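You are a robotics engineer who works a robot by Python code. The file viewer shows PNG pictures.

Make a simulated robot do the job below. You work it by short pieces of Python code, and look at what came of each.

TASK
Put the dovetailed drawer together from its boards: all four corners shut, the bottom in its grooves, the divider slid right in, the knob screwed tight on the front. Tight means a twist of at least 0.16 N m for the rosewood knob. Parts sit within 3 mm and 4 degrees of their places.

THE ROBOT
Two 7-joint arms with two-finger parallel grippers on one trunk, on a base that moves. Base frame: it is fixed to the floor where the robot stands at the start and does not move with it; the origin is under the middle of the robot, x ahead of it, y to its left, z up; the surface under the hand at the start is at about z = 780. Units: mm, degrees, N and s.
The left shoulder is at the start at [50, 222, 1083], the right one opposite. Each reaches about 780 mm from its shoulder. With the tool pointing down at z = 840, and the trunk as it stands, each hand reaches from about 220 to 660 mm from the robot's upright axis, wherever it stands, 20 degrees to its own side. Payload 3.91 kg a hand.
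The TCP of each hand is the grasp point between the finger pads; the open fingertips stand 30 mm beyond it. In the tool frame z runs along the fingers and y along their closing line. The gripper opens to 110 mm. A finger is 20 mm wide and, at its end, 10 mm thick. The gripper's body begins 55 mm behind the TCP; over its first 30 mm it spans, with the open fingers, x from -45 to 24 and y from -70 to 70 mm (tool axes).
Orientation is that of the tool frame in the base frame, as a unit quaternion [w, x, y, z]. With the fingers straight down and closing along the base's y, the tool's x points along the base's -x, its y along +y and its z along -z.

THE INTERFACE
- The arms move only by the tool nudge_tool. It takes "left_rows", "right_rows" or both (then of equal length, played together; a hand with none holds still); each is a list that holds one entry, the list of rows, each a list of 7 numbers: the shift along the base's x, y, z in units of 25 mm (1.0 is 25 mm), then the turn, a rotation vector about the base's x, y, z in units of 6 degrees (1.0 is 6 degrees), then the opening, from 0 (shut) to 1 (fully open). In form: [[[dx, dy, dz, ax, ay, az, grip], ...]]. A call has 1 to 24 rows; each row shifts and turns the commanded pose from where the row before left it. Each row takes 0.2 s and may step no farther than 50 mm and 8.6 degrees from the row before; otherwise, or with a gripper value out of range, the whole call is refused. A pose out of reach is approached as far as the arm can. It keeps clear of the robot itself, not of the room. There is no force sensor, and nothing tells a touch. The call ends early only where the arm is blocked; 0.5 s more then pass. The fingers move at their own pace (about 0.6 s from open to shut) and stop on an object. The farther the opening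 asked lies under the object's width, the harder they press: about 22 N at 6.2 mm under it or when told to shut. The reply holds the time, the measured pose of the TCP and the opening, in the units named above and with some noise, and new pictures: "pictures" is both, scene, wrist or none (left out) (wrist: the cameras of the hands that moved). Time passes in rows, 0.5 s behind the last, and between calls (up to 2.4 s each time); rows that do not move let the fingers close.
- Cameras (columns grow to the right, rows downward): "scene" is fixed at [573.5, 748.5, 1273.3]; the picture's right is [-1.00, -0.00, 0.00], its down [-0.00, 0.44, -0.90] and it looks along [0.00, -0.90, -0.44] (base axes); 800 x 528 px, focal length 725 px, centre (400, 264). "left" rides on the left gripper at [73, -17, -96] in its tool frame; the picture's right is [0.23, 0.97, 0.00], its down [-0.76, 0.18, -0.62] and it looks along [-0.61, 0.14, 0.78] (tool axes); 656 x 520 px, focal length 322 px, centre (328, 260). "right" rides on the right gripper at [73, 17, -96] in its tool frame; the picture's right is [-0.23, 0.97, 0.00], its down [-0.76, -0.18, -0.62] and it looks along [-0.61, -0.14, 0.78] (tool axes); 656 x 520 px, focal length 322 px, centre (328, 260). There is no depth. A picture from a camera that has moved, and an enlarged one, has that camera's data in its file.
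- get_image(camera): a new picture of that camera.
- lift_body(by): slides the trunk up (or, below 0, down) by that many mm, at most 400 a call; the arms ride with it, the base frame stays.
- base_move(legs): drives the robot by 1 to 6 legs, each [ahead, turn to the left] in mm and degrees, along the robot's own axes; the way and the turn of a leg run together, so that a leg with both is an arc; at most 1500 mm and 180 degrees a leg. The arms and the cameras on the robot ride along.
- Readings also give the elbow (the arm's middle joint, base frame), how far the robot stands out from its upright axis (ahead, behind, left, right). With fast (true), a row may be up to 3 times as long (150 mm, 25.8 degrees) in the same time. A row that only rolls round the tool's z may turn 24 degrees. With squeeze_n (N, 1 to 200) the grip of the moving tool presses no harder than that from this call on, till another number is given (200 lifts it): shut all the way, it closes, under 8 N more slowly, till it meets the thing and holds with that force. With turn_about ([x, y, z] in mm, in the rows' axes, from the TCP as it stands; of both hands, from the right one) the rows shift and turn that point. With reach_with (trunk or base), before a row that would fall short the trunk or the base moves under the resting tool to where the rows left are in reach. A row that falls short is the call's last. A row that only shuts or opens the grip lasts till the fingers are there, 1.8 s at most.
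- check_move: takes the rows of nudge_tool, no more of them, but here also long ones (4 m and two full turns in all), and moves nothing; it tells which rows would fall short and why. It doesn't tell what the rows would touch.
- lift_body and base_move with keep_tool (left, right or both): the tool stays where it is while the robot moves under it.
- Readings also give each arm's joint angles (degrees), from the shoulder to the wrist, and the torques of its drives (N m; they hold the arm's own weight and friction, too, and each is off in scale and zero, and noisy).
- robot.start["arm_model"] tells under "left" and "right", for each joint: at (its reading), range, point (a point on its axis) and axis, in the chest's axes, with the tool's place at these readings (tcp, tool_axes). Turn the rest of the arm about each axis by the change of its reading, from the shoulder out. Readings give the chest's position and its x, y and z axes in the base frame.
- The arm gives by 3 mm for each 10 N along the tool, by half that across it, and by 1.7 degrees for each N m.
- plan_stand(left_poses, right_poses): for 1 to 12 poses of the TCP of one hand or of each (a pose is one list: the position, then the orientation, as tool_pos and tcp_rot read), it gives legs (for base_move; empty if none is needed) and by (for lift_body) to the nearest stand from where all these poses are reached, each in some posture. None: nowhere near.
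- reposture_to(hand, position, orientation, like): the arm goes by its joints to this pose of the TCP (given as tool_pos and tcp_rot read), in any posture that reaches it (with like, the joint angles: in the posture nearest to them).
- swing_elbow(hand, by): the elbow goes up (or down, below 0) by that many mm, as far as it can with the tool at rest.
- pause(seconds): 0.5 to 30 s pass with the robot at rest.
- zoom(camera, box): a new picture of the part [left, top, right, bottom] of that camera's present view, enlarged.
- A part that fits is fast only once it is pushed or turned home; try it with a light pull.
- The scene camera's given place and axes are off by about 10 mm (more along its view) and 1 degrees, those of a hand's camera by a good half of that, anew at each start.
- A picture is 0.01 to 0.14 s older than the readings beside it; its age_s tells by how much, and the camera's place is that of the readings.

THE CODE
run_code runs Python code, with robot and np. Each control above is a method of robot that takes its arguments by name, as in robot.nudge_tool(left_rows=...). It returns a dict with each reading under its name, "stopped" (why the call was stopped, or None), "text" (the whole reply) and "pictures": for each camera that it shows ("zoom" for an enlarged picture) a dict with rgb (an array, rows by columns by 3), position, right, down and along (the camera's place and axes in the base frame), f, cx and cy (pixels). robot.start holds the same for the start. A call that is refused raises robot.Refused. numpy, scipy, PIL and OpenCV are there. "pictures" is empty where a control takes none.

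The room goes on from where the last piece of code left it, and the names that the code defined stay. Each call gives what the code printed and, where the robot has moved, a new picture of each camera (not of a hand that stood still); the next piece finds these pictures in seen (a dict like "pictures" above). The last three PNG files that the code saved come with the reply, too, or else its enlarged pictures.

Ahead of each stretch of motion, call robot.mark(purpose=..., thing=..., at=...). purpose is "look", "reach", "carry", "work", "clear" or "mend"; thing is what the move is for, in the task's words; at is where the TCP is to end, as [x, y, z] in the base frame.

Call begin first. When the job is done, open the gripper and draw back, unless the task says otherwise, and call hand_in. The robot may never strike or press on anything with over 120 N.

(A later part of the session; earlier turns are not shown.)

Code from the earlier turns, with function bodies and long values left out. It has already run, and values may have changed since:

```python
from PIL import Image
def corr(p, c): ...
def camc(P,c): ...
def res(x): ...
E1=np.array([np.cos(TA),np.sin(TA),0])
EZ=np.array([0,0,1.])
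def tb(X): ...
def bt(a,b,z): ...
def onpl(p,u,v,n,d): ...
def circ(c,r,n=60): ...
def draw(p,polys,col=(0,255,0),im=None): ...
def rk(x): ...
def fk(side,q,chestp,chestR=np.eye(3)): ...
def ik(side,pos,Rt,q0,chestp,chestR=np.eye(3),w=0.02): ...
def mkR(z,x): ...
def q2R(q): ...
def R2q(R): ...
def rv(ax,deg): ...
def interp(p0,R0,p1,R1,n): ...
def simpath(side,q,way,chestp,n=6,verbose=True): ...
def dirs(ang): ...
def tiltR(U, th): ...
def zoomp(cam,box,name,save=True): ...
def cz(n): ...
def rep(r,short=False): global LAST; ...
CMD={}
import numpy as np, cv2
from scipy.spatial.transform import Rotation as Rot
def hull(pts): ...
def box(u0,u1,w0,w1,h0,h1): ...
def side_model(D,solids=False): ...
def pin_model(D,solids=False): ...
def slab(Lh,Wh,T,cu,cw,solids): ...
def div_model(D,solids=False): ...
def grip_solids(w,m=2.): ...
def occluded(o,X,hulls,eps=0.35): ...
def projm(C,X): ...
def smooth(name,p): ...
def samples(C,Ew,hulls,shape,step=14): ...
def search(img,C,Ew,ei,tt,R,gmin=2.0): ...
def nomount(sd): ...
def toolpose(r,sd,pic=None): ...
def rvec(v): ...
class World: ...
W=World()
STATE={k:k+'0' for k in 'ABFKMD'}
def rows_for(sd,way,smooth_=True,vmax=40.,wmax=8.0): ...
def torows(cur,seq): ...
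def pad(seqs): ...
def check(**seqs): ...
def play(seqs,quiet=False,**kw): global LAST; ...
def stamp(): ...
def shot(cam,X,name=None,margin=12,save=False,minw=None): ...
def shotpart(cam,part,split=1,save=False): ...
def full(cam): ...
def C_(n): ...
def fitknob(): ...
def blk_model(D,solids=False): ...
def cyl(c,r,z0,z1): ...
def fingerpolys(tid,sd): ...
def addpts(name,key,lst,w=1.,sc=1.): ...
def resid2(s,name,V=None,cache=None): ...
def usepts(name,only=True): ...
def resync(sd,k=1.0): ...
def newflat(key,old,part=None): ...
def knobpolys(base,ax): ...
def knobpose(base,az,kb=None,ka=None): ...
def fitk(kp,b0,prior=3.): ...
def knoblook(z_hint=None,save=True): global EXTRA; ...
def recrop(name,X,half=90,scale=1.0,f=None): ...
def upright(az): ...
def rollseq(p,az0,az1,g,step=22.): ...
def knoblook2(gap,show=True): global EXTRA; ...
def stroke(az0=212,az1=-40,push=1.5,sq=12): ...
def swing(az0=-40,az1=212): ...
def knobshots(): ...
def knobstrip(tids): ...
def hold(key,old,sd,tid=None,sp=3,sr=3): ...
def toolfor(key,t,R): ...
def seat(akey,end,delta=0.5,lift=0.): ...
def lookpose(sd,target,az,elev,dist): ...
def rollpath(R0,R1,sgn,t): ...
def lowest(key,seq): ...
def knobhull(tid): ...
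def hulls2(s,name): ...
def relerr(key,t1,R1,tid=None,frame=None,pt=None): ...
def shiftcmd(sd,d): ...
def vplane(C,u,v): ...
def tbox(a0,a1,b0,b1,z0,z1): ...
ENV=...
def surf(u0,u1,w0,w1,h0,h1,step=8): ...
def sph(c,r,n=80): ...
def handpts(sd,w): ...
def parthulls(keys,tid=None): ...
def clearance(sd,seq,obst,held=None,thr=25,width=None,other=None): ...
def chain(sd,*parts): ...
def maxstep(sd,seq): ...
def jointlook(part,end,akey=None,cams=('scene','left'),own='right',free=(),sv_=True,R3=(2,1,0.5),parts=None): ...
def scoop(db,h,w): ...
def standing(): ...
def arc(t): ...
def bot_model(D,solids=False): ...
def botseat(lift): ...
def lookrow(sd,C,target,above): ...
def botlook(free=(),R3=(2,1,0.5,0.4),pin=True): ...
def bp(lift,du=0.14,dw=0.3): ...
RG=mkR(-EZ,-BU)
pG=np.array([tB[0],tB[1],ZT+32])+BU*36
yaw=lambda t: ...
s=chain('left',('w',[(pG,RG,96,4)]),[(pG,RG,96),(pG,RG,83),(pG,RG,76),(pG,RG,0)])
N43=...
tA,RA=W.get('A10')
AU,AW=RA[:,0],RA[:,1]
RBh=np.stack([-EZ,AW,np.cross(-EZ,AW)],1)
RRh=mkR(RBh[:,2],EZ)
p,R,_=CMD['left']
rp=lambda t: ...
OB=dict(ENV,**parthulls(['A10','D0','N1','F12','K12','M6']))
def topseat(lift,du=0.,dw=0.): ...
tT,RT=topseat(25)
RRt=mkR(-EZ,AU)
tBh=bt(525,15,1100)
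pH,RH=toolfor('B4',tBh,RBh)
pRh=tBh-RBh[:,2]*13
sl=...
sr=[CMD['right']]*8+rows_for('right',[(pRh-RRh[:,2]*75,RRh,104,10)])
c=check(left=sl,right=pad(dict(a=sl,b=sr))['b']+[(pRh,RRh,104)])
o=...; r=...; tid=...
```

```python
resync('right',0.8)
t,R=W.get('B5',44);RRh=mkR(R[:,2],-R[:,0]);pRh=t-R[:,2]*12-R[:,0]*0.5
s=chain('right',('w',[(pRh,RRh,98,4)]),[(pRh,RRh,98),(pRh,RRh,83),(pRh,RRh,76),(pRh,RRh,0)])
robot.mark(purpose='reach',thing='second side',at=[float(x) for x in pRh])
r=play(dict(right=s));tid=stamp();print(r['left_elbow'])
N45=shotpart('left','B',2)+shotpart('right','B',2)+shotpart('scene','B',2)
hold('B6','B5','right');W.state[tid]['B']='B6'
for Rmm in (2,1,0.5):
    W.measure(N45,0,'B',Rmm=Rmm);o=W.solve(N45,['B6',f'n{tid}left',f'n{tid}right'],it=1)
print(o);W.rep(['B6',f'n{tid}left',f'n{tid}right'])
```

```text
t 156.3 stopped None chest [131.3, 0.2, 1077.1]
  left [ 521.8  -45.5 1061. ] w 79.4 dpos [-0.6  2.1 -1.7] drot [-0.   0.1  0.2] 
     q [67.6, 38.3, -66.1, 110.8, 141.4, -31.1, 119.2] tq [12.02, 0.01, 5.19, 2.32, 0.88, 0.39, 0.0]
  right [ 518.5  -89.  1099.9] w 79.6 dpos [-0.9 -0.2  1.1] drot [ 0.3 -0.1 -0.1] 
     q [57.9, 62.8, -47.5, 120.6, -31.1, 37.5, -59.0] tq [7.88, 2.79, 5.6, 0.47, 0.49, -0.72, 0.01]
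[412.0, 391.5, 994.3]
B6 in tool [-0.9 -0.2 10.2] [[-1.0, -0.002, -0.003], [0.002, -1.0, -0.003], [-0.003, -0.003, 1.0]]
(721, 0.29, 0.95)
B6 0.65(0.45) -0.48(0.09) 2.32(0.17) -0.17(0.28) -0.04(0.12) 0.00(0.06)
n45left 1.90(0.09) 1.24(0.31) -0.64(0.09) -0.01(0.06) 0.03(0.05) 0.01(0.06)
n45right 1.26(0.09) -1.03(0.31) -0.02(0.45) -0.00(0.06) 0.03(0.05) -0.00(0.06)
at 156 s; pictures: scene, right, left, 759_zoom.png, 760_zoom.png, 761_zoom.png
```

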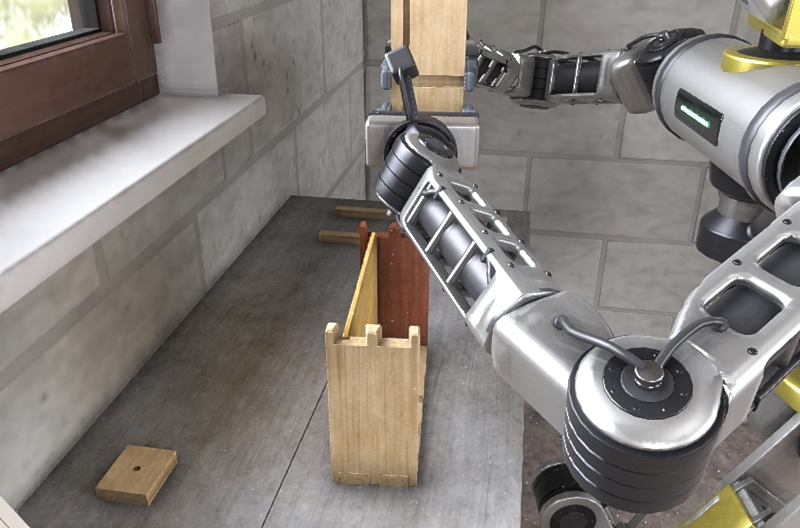

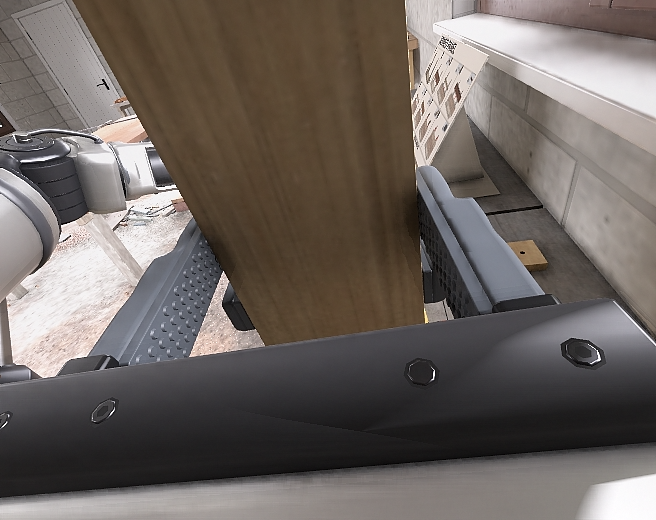

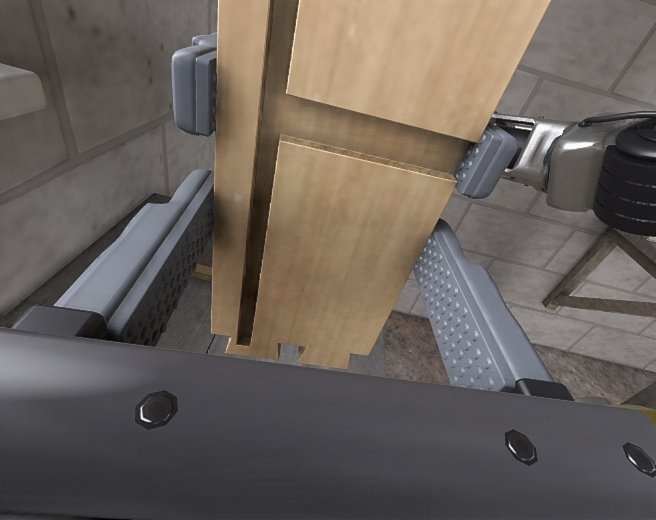

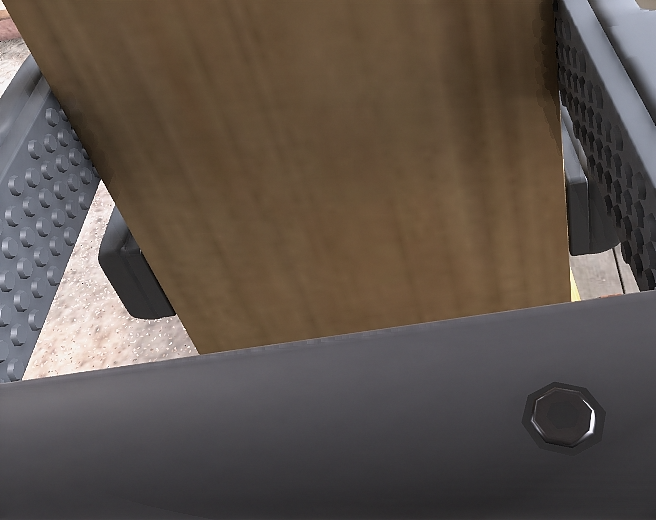

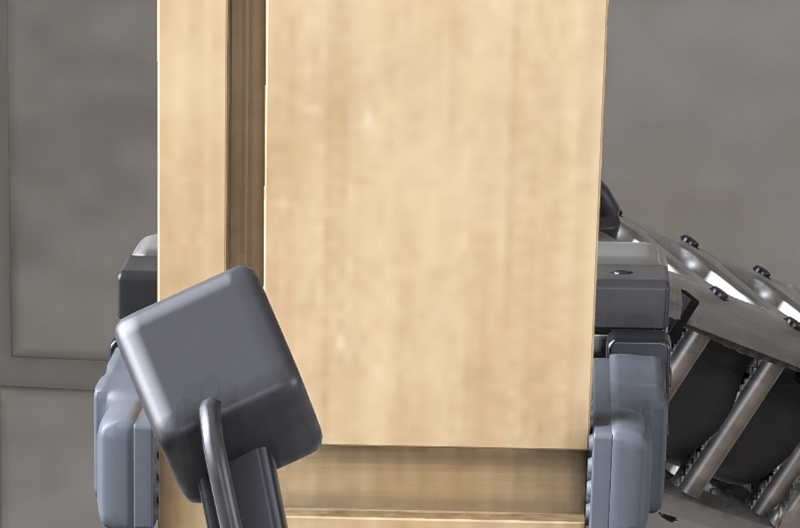

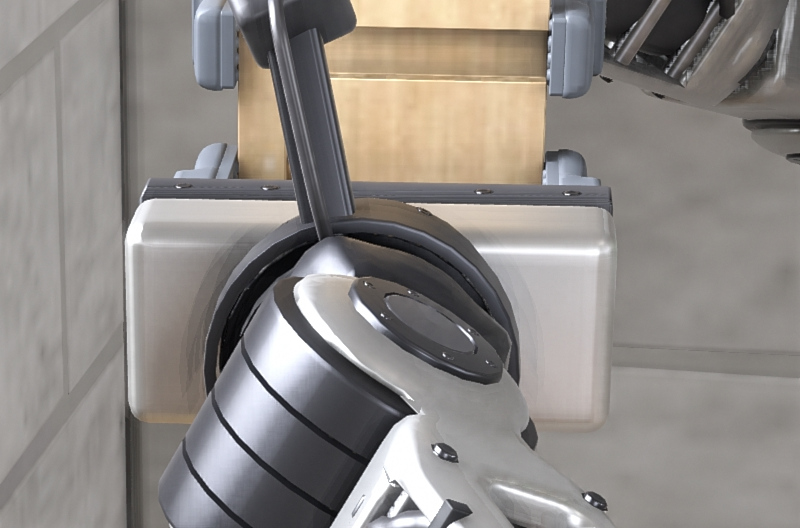

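```python
W.V['B6.2']=1.6;W.V['B6.0']=0.3
resync('left',0.6)
mpl,mRl=nomount('left');mpl=mpl+mRl@W.vec('left')[:3]
RV=tiltR(dirs(-10.3-66)[0],2);pV=bt(400,455,1015)-RV@mpl;print(tb(pV))
p,R,_=CMD['left']
sl=chain('left',[(p,R,86),(p,R,104)],('w',[(p-R[:,2]*70,R,104,2),(bt(450,290,1035),rollpath(R,RV,0,0.6),50,6),(pV,RV,30,5)]))
pI,RI=toolfor('B6',*topseat(13.8+14));print(tb(pI))
p,R,_=CMD['right'];rp=lambda t:rollpath(R,RI,0,t)
sr=[CMD['right']]*7+rows_for('right',[(bt(530,70,1105),rp(0.35),0,4),(bt(540,170,1050),rp(0.85),0,6),(pI+EZ*14,RI,0,3),(pI,RI,0,2)])
clearance('left',sl,OB,thr=45);clearance('right',sr,OB,held='B6',width=80,thr=35);print(maxstep('left',sl),maxstep('right',sr))
keep=dict(CMD);CMD['right']=sr[5];clearance('right',sr[6:],{},held='B6',width=80,other=pad(dict(a=sl,b=sr))['a'][6:],thr=50);CMD.update(keep)
c=check(left=sl,right=sr)
q=simpath('left',LAST['left_joint angles'],[(i,s[0],s[1]) for i,s in enumerate(sl)][4::4],np.array([132,0,1079.]),n=2)
```

```text
[421.  375.6 946.3]
[540.5 201.  988.7]
left {('body', 'K12'): (38.9, 11), ('fing', 'K12'): (21.9, 14)}
right {('held', 'F12'): (14.0, 24), ('held', 'K12'): (13.9, 24), ('fing', 'M6'): (20.4, 24), ('held', 'M6'): (24.4, 24)}
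(17, np.float64(33.7), np.float64(1.9)) (24, np.float64(19.1), np.float64(7.9))
right {}
24 rows: every row is in reach
4 [ 62.  49. -59. 112. 148. -40. 114.] err 0.0 0.0 worst 0.0 elbow [288.1 493.6 989.1]
8 [ 47.  73. -48. 118. 164. -48.  99.] err 0.0 0.0 worst 0.0 elbow [ 170.7  541.9 1020.2]
12 [-13.  72.  10. 114. 159. -61.  96.] err 0.0 0.0 worst 0.0 elbow [ 88.  531.  989.4]
16 [-25.  65.  20. 106. 154. -69.  90.] err 0.0 0.0 worst 0.0 elbow [ 57.4 513.6 963.3]
at 156 s; pictures: scene
```

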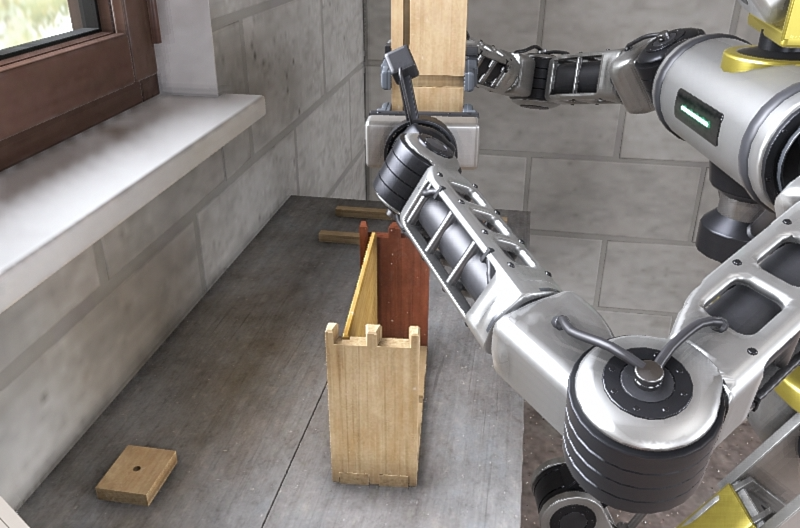

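```python
def toplook(free=(),R3=(2,1,0.5,0.4),cams=('scene','left')):
    tid=stamp();tA,RA=W.get(STATE['A']);V=W.V;Ns=[]
    for c_ in ('scene','left','right'):
        Ns+=shotpart(c_,'B',3 if c_!='right' else 2)+shotpart(c_,'F',2)+shotpart(c_,'K',2)+shotpart(c_,'A',2)
    J={}
    for e in (-1,1):
        X=np.array(box(e*95,e*122,-42,42,145,190))@RA.T+tA
        for c_ in cams:J[c_,e]=shot(c_,X,'J%d'%e,margin=4)
    Ns=[n for n in Ns+list(J.values()) if n]
    for Rmm in R3:
        W.measure(Ns,0,'AFKB',Rmm=Rmm);o=W.solve(Ns,[f'n{tid}left',f'n{tid}right']+list(free),it=1)
    tS,RS=topseat(0);tA,RA=W.get(STATE['A']);print(o)
    for e in (-1,1):
        a=relerr(STATE['B'],tS,RS,frame=RA,pt=[-e*112,0,13.8]);print('end',e,np.round(a[0],2).tolist(),'rot',np.round(a[1],2).tolist())
    standing();W.rep(list(free));print('right tool-CMD',W.tool(tid,'right')[0]-CMD['right'][0])
    rowsi=[np.hstack([W.show(J[c_,e])[:520] if J[c_,e] else np.zeros((520,800 if c_=='scene' else 656,3),np.uint8) for c_ in cams]) for e in (-1,1)]
    Image.fromarray(np.vstack(rowsi)).save('o1.png');return Ns
robot.mark(purpose='carry',thing='second side',at=[float(x) for x in pI])
r=play(dict(left=sl,right=sr));print(r['left_elbow'])
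hold('B7','B6','right',sp=2,sr=1)
W.free('F13',*W.get('F12'),None,0.3,0.2);W.free('K13',*W.get('K12'),None,0.3,0.2);STATE.update(F='F13',K='K13')
N46=toplook(['B7','F13','K13'],R3=(3,1.5,0.8,0.5,0.4))
```

```text
t 161.8 stopped None chest [131.0, -0.0, 1080.2]
  left [480.2 293.8 947.9] w 30.7 dpos [-1.2 -0.5  1.6] drot [ 0.   0.1 -0.2] 
     q [-17.2, 54.2, 22.1, 106.8, 142.7, -75.7, 101.2] tq [4.24, 9.33, 4.05, 3.46, 1.4, 0.04, -0.01]
  right [567.2 100.1 989.2] w 79.6 dpos [-0.6 -1.   0.5] drot [ 0.4 -0.1  0.2] 
     q [108.0, -6.2, -95.0, 67.5, -71.2, 90.1, -12.3] tq [12.5, 2.11, 5.71, -1.75, -0.01, -0.15, 0.04]
[148.2, 470.0, 915.0]
B7 in tool [-1.2  0.3 11.8] [[-1.0, -0.002, -0.002], [0.002, -1.0, -0.006], [-0.002, -0.006, 1.0]]
(3900, 0.34, 0.94)
end -1 [0.44, -0.04, 26.39] rot [-0.12, -0.24, 0.33]
end 1 [0.43, 1.27, 27.31] rot [-0.12, -0.24, 0.33]
F foot [0.08, 0.14, 0.12] top [0.47, 0.35, 0.12] rot [-0.07, 0.13, 0.4]
K foot [-0.13, 0.31, 0.08] top [0.25, 0.35, 0.08] rot [-0.01, 0.13, 0.17]
B7 -1.85(0.46) -0.05(0.03) 0.84(0.09) -0.02(0.07) 0.09(0.06) -0.15(0.04)
F13 0.04(0.17) -0.03(0.04) 0.19(0.19) -0.41(0.13) 0.14(0.16) 0.00(0.04)
K13 -0.11(0.08) -0.03(0.02) 0.11(0.11) -0.20(0.07) 0.02(0.03) -0.02(0.02)

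right tool-CMD [-0.9 -1.5 -0.1]
at 162 s; pictures: scene, right, left, o1.png
```

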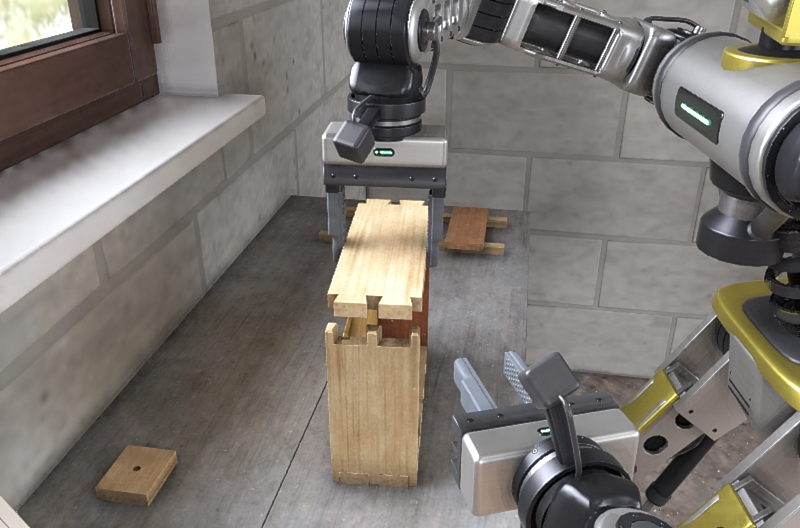

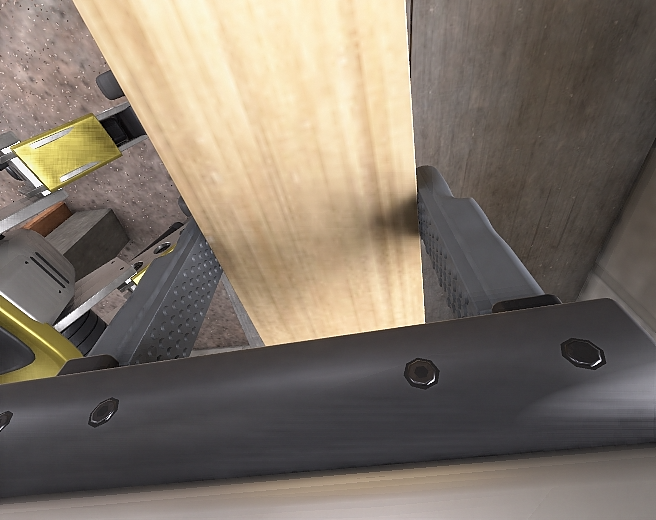

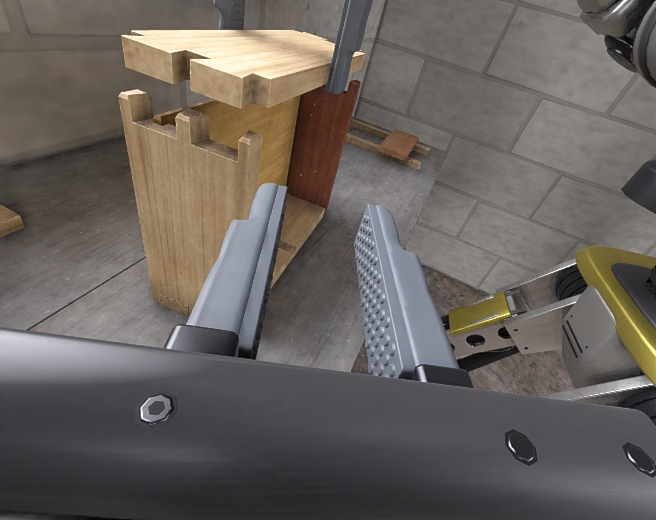

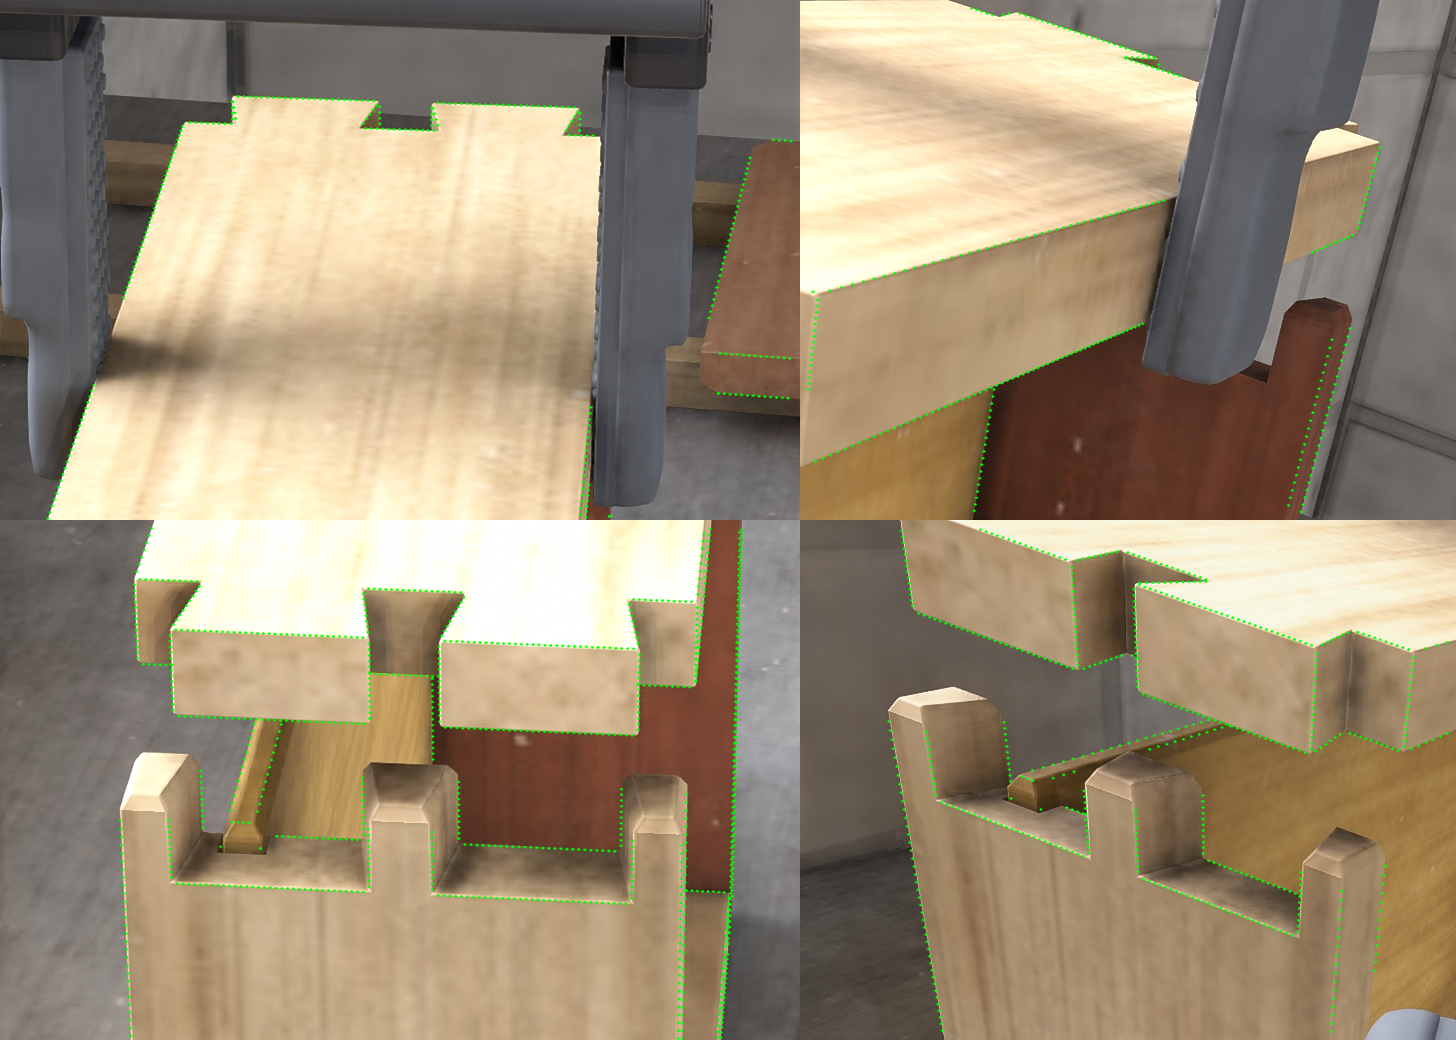

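```python
resync('right')
tp=lambda lift,du=0.2,dw=0.35:toolfor(STATE['B'],*topseat(lift,du,dw))
pI,RI=tp(16.5)
robot.mark(purpose='carry',thing='second side',at=[float(x) for x in pI])
r=play(dict(right=rows_for('right',[(pI,RI,0,2)])))
N47=toplook(['B7'])
```

```text
t 162.9 stopped None chest [130.9, -0.1, 1080.2]
  left [480.1 293.7 947.9] w 30.7 dpos [-1.3 -0.6  1.6] drot [ 0.   0.1 -0.2] 
     q [-17.2, 54.2, 22.1, 106.8, 142.8, -75.7, 101.2] tq [4.27, 9.38, 4.08, 3.35, 1.39, 0.05, -0.01]
  right [567.2 100.6 978.4] w 79.6 dpos [-0.   1.1  0.2] drot [-0.2  0.2 -0. ] 
     q [107.0, -6.5, -95.7, 67.1, -71.6, 89.6, -12.1] tq [12.41, 2.2, 5.33, -1.3, 0.01, -0.17, 0.13]
(4036, 0.34, 0.95)
end -1 [0.84, -0.52, 17.58] rot [0.18, 0.03, -0.01]
end 1 [0.84, -0.57, 17.45] rot [0.18, 0.03, -0.01]
F foot [0.08, 0.14, 0.12] top [0.47, 0.35, 0.12] rot [-0.07, 0.13, 0.4]
K foot [-0.13, 0.31, 0.08] top [0.25, 0.35, 0.08] rot [-0.01, 0.13, 0.17]
B7 -0.58(0.44) -0.04(0.03) 0.83(0.09) 0.04(0.07) 0.02(0.06) -0.13(0.04)

right tool-CMD [1.2 1.8 1. ]
at 163 s; pictures: scene, right, o1.png
```

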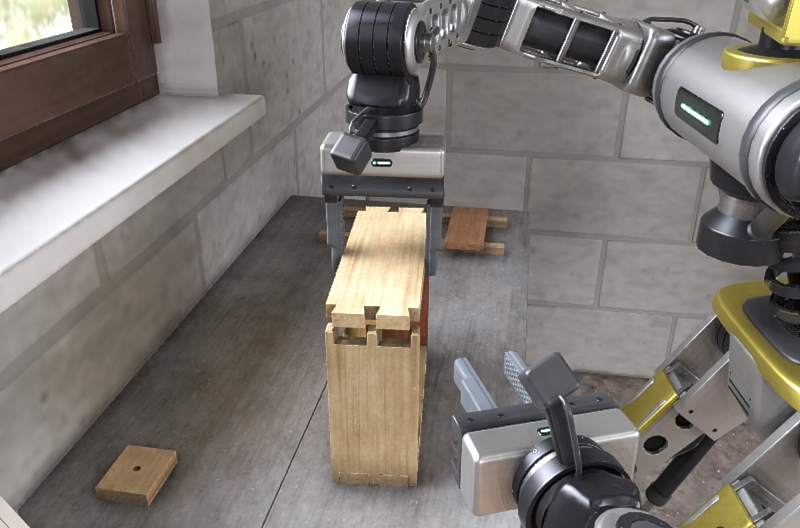

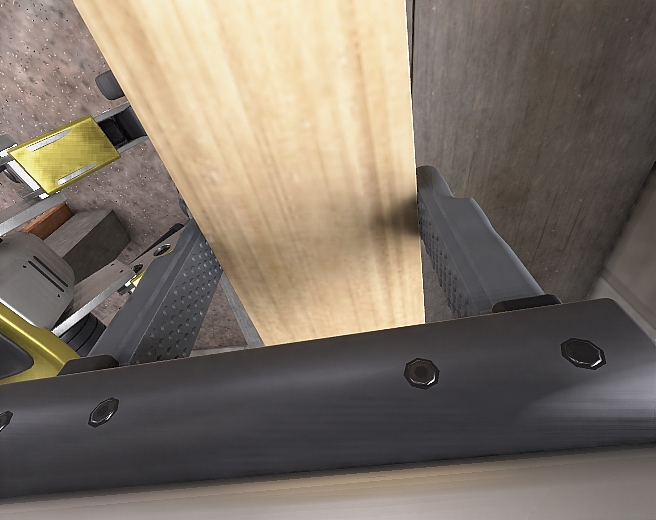

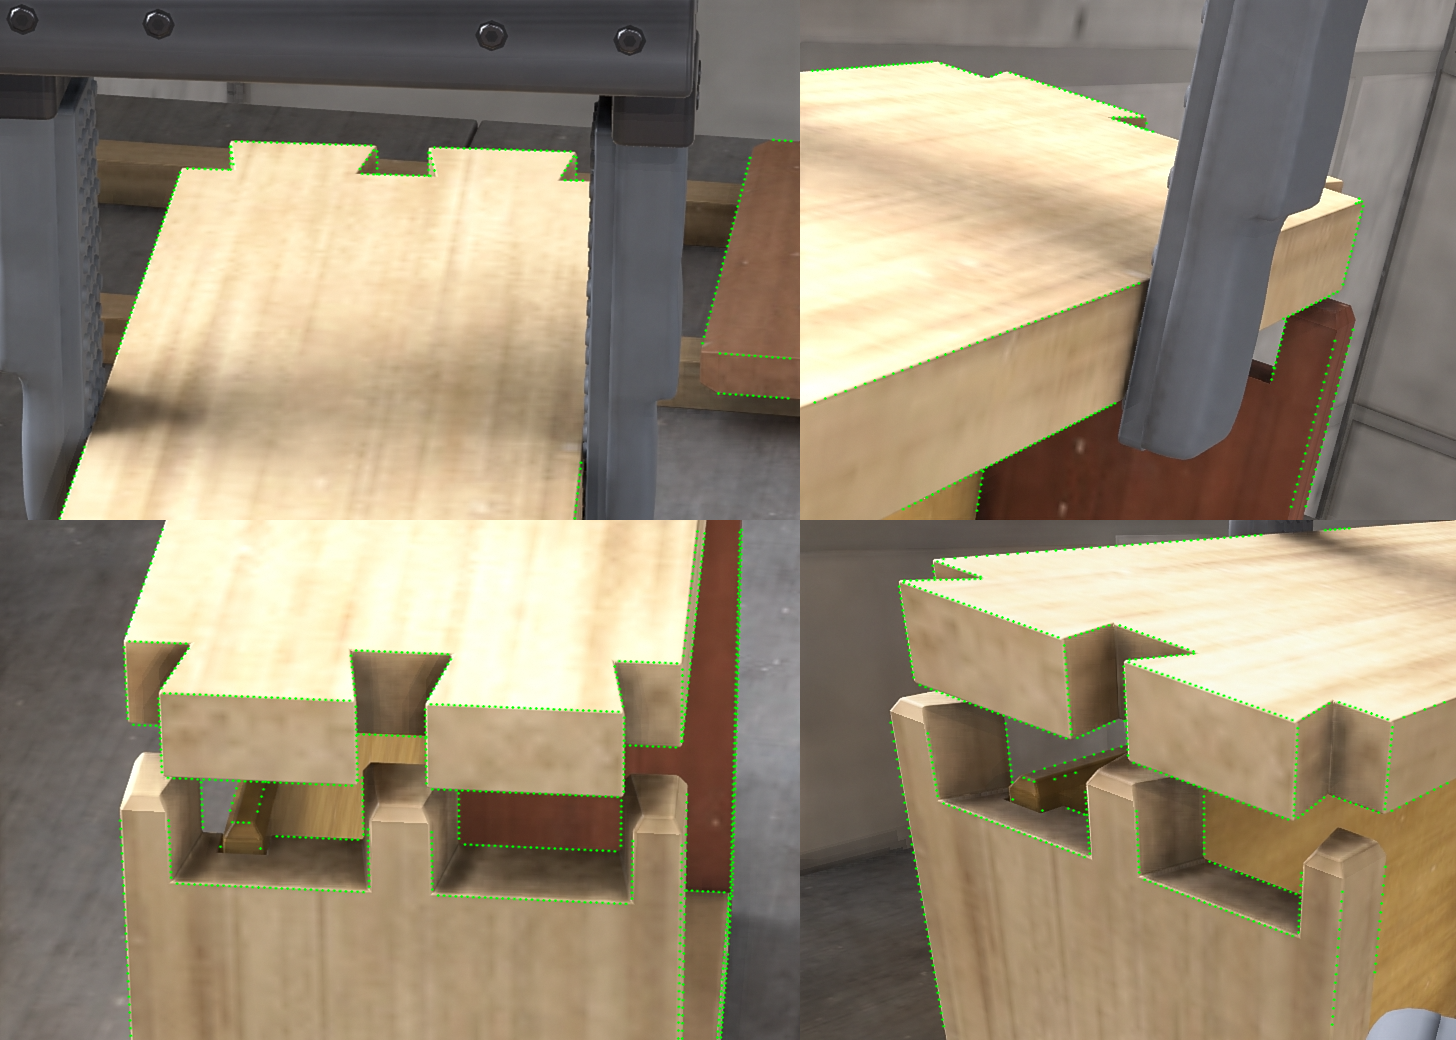

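```python
resync('right')
p1,RI=tp(16.0);p2,_=tp(7.5)
robot.mark(purpose='carry',thing='second side',at=[float(x) for x in p2])
r=play(dict(right=rows_for('right',[(p1,RI,0,1),(p1,RI,0,1),(p2,RI,0,4)],smooth_=False)))
W.free('F14',*W.get('F13'),None,0.5,0.3);W.free('K14',*W.get('K13'),None,0.5,0.3);STATE.update(F='F14',K='K14')
N48=toplook(['B7','F14','K14'])
```

```text
t 164.4 stopped None chest [130.9, -0.0, 1080.2]
  left [480.1 293.8 947.8] w 30.7 dpos [-1.3 -0.5  1.5] drot [ 0.   0.1 -0.2] 
     q [-17.2, 54.2, 22.1, 106.8, 142.7, -75.7, 101.2] tq [4.31, 9.6, 4.07, 3.42, 1.39, 0.06, -0.01]
  right [567.2  99.8 968. ] w 79.6 dpos [-0.1 -1.  -1.2] drot [-0.   0.2 -0. ] 
     q [106.1, -6.1, -96.3, 68.2, -72.2, 88.5, -11.6] tq [12.36, 2.79, 5.46, -1.48, -0.04, -0.08, 0.09]
(3937, 0.34, 0.96)
end -1 [-0.26, 0.12, 7.43] rot [0.14, 0.07, 0.0]
end 1 [-0.26, 0.14, 7.17] rot [0.14, 0.07, 0.0]
F foot [-0.09, 0.07, 0.11] top [0.81, 0.53, 0.11] rot [-0.15, 0.31, 0.69]
K foot [0.21, 0.34, 0.36] top [-0.03, 0.31, 0.36] rot [0.01, -0.08, 0.1]
B7 -1.06(0.46) -0.03(0.03) 0.79(0.09) 0.13(0.07) 0.10(0.06) -0.15(0.04)
F14 -0.01(0.21) 0.02(0.05) 0.09(0.26) -0.29(0.15) 0.17(0.24) -0.08(0.05)
K14 0.31(0.09) -0.01(0.02) -0.03(0.12) -0.07(0.07) -0.21(0.04) -0.02(0.02)

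right tool-CMD [ 0.2 -0.9 -0.2]
at 164 s; pictures: scene, right, o1.png
```

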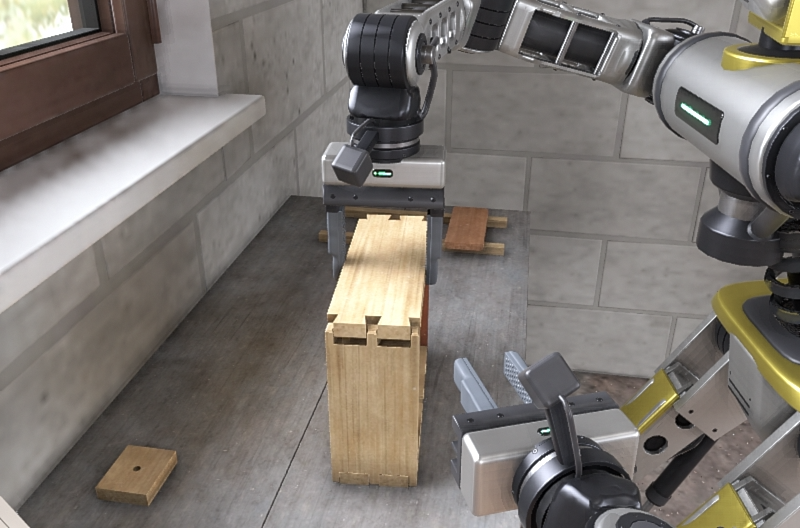

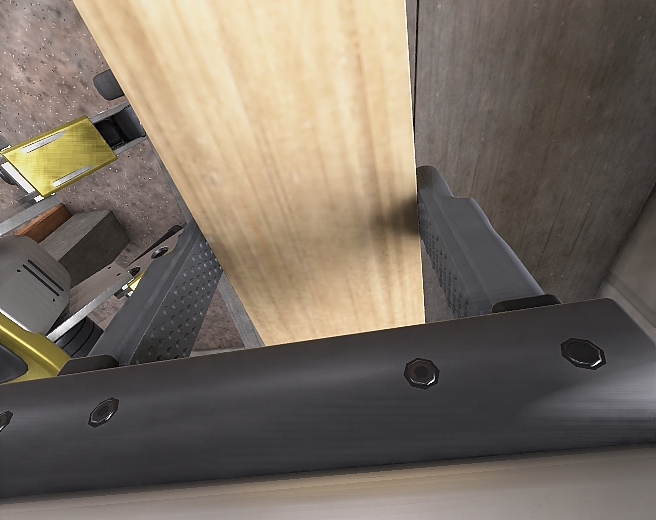

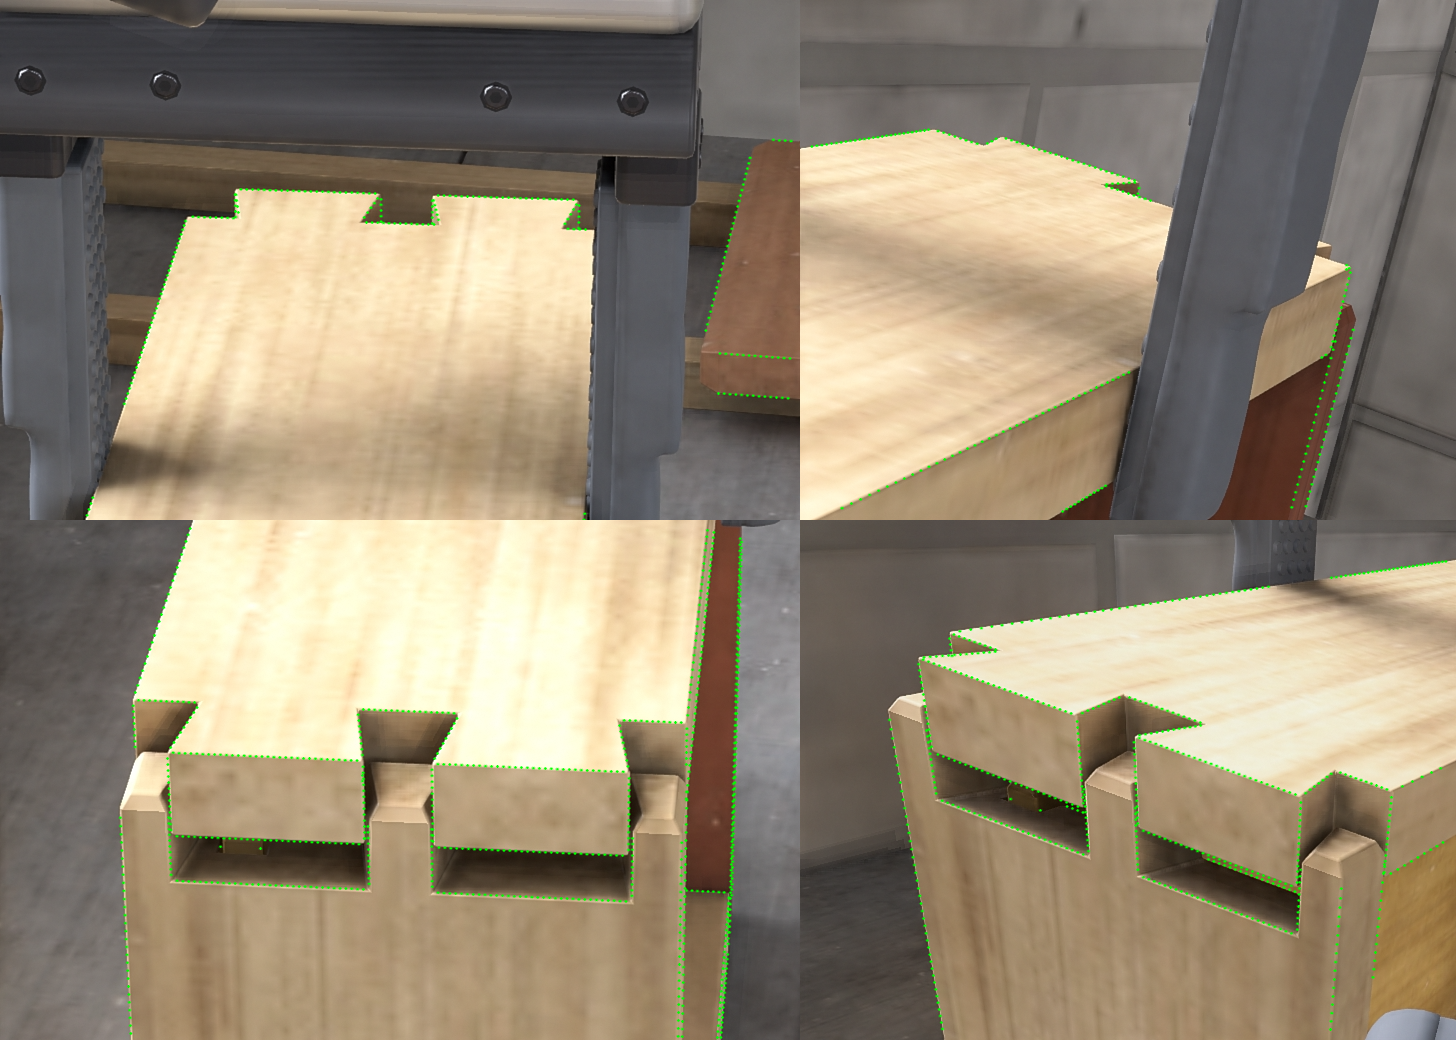

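```python
import inspect
Ns=toplook([STATE['B']])
im=robot.get_image(camera='scene')['pictures']['scene']['rgb'];Image.fromarray(im).save('o2.png')
im=robot.get_image(camera='right')['pictures']['right']['rgb'];Image.fromarray(im).save('o3.png')
```

```text
(3933, 0.34, 0.96)
end -1 [-0.25, 0.13, 7.43] rot [0.14, 0.07, 0.0]
end 1 [-0.25, 0.13, 7.17] rot [0.14, 0.07, 0.0]
F foot [-0.09, 0.07, 0.11] top [0.81, 0.53, 0.11] rot [-0.15, 0.31, 0.69]
K foot [0.21, 0.34, 0.36] top [-0.03, 0.31, 0.36] rot [0.01, -0.08, 0.1]
B7 -1.06(0.45) -0.03(0.03) 0.79(0.10) 0.13(0.07) 0.10(0.06) -0.15(0.04)

right tool-CMD [ 0.2 -0.9 -0.2]
at 164 s; pictures: o1.png, o2.png, o3.png
```

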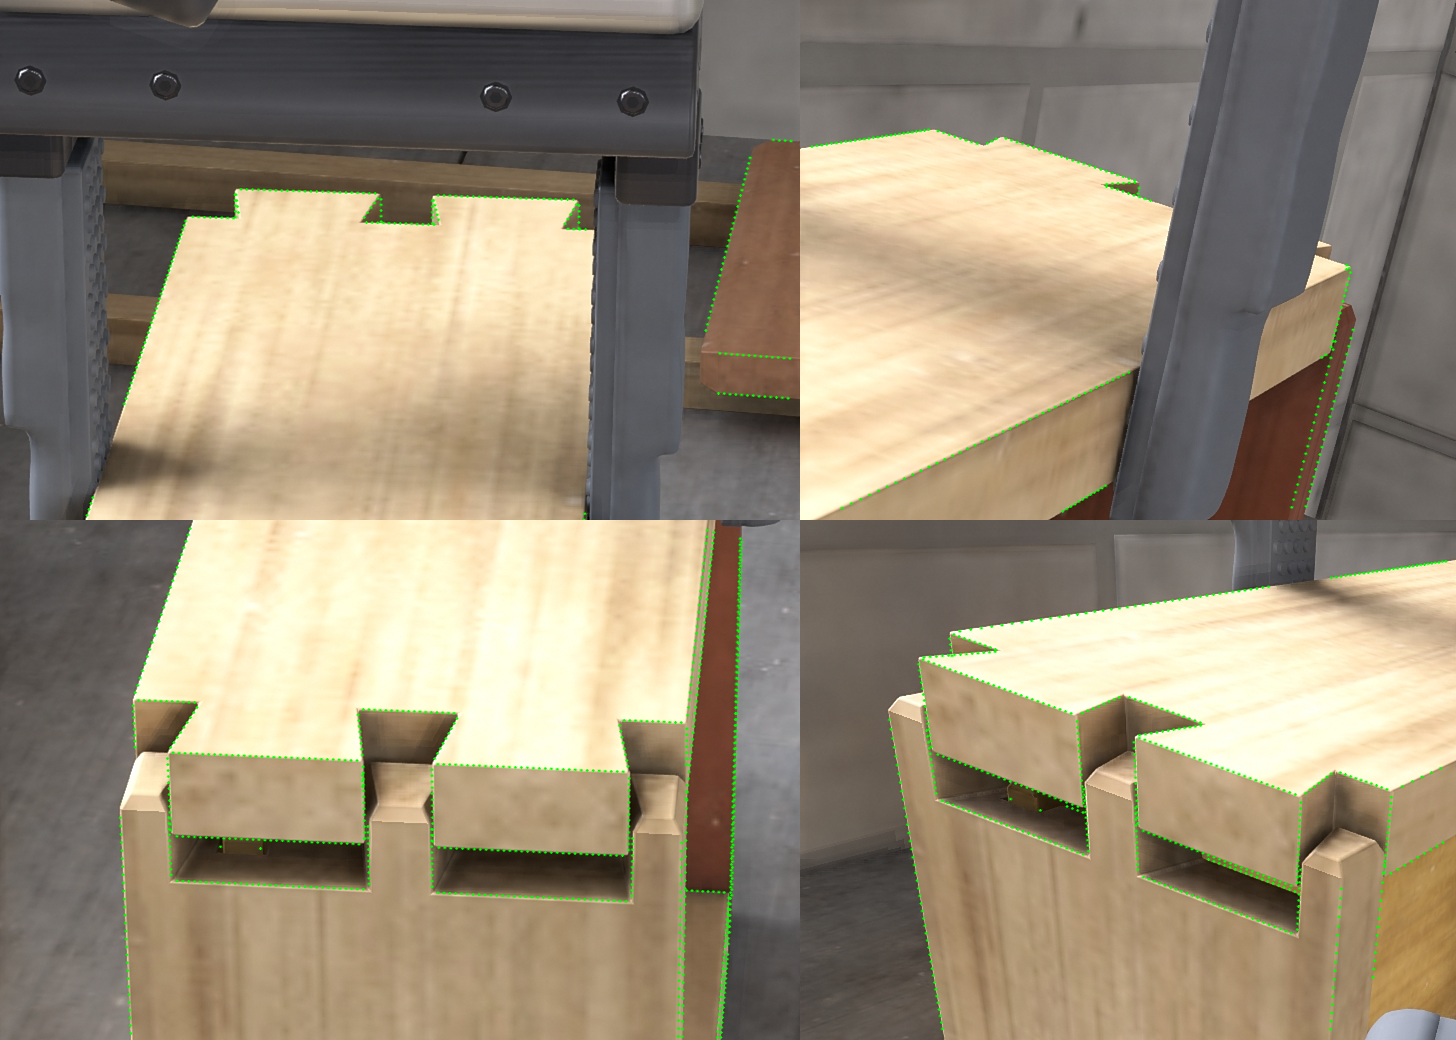

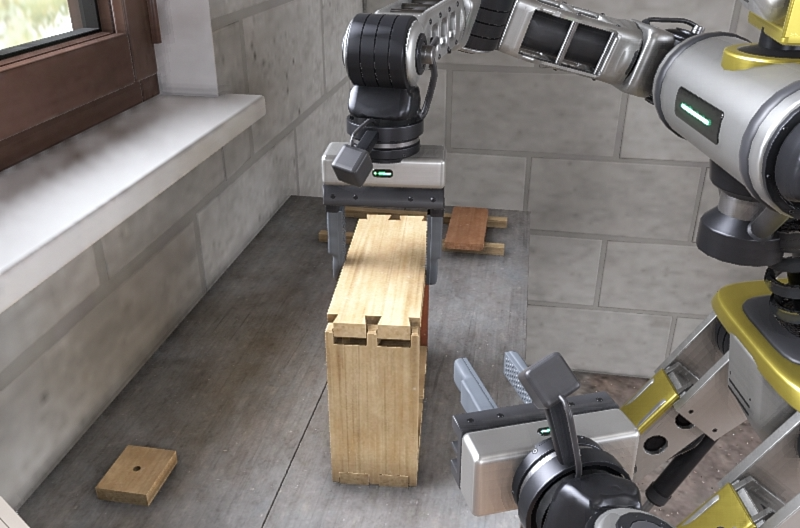

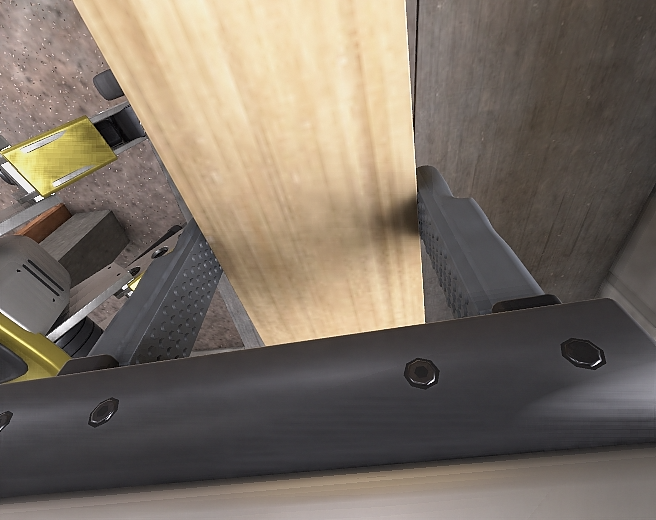

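```python
resync('right',0.7)
p2,RI=tp(-3.5,-0.25,0.13)
print(CMD['right'][0],p2,np.degrees(Rot.from_matrix(RI@CMD['right'][1].T).as_rotvec()))
seq=rows_for('right',[(p2,RI,0.,5)])
robot.mark(purpose='work',thing='second side',at=[float(x) for x in p2])
r=play(dict(right=seq))
Ns=toplook([STATE['B']])
print(LAST['right_joint torques'])
```

```text
[567.5 100.1 969. ] [567.5  99.8 958.2] [ 0.1 -0.1 -0. ]
t 166.1 stopped None chest [130.5, -0.1, 1080.4]
  left [479.8 293.7 948. ] w 30.7 dpos [-1.6 -0.6  1.7] drot [ 0.   0.1 -0.2] 
     q [-17.2, 54.2, 22.1, 106.8, 142.7, -75.8, 101.1] tq [4.21, 9.07, 3.99, 3.43, 1.37, 0.06, -0.01]
  right [565.6  99.  961.1] w 79.6 dpos [-1.9 -0.8  2.9] drot [-0.1  0.1 -0. ] 
     q [105.4, -6.0, -96.8, 68.8, -72.8, 87.7, -11.3] tq [9.68, 1.48, 4.01, -0.66, 0.0, -0.27, 0.13]
(3834, 0.32, 0.97)
end -1 [-0.02, 0.54, -0.19] rot [0.05, 0.05, -0.01]
end 1 [-0.02, 0.48, -0.37] rot [0.05, 0.05, -0.01]
F foot [-0.09, 0.07, 0.11] top [0.81, 0.53, 0.11] rot [-0.15, 0.31, 0.69]
K foot [0.21, 0.34, 0.36] top [-0.03, 0.31, 0.36] rot [0.01, -0.08, 0.1]
B7 -1.80(0.45) -0.05(0.03) 0.81(0.10) 0.06(0.07) 0.09(0.06) -0.13(0.04)

right tool-CMD [-0.4 -0.4  3.2]
[9.68, 1.48, 4.01, -0.66, 0.0, -0.27, 0.13]
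at 166 s; pictures: scene, right, o1.png
```

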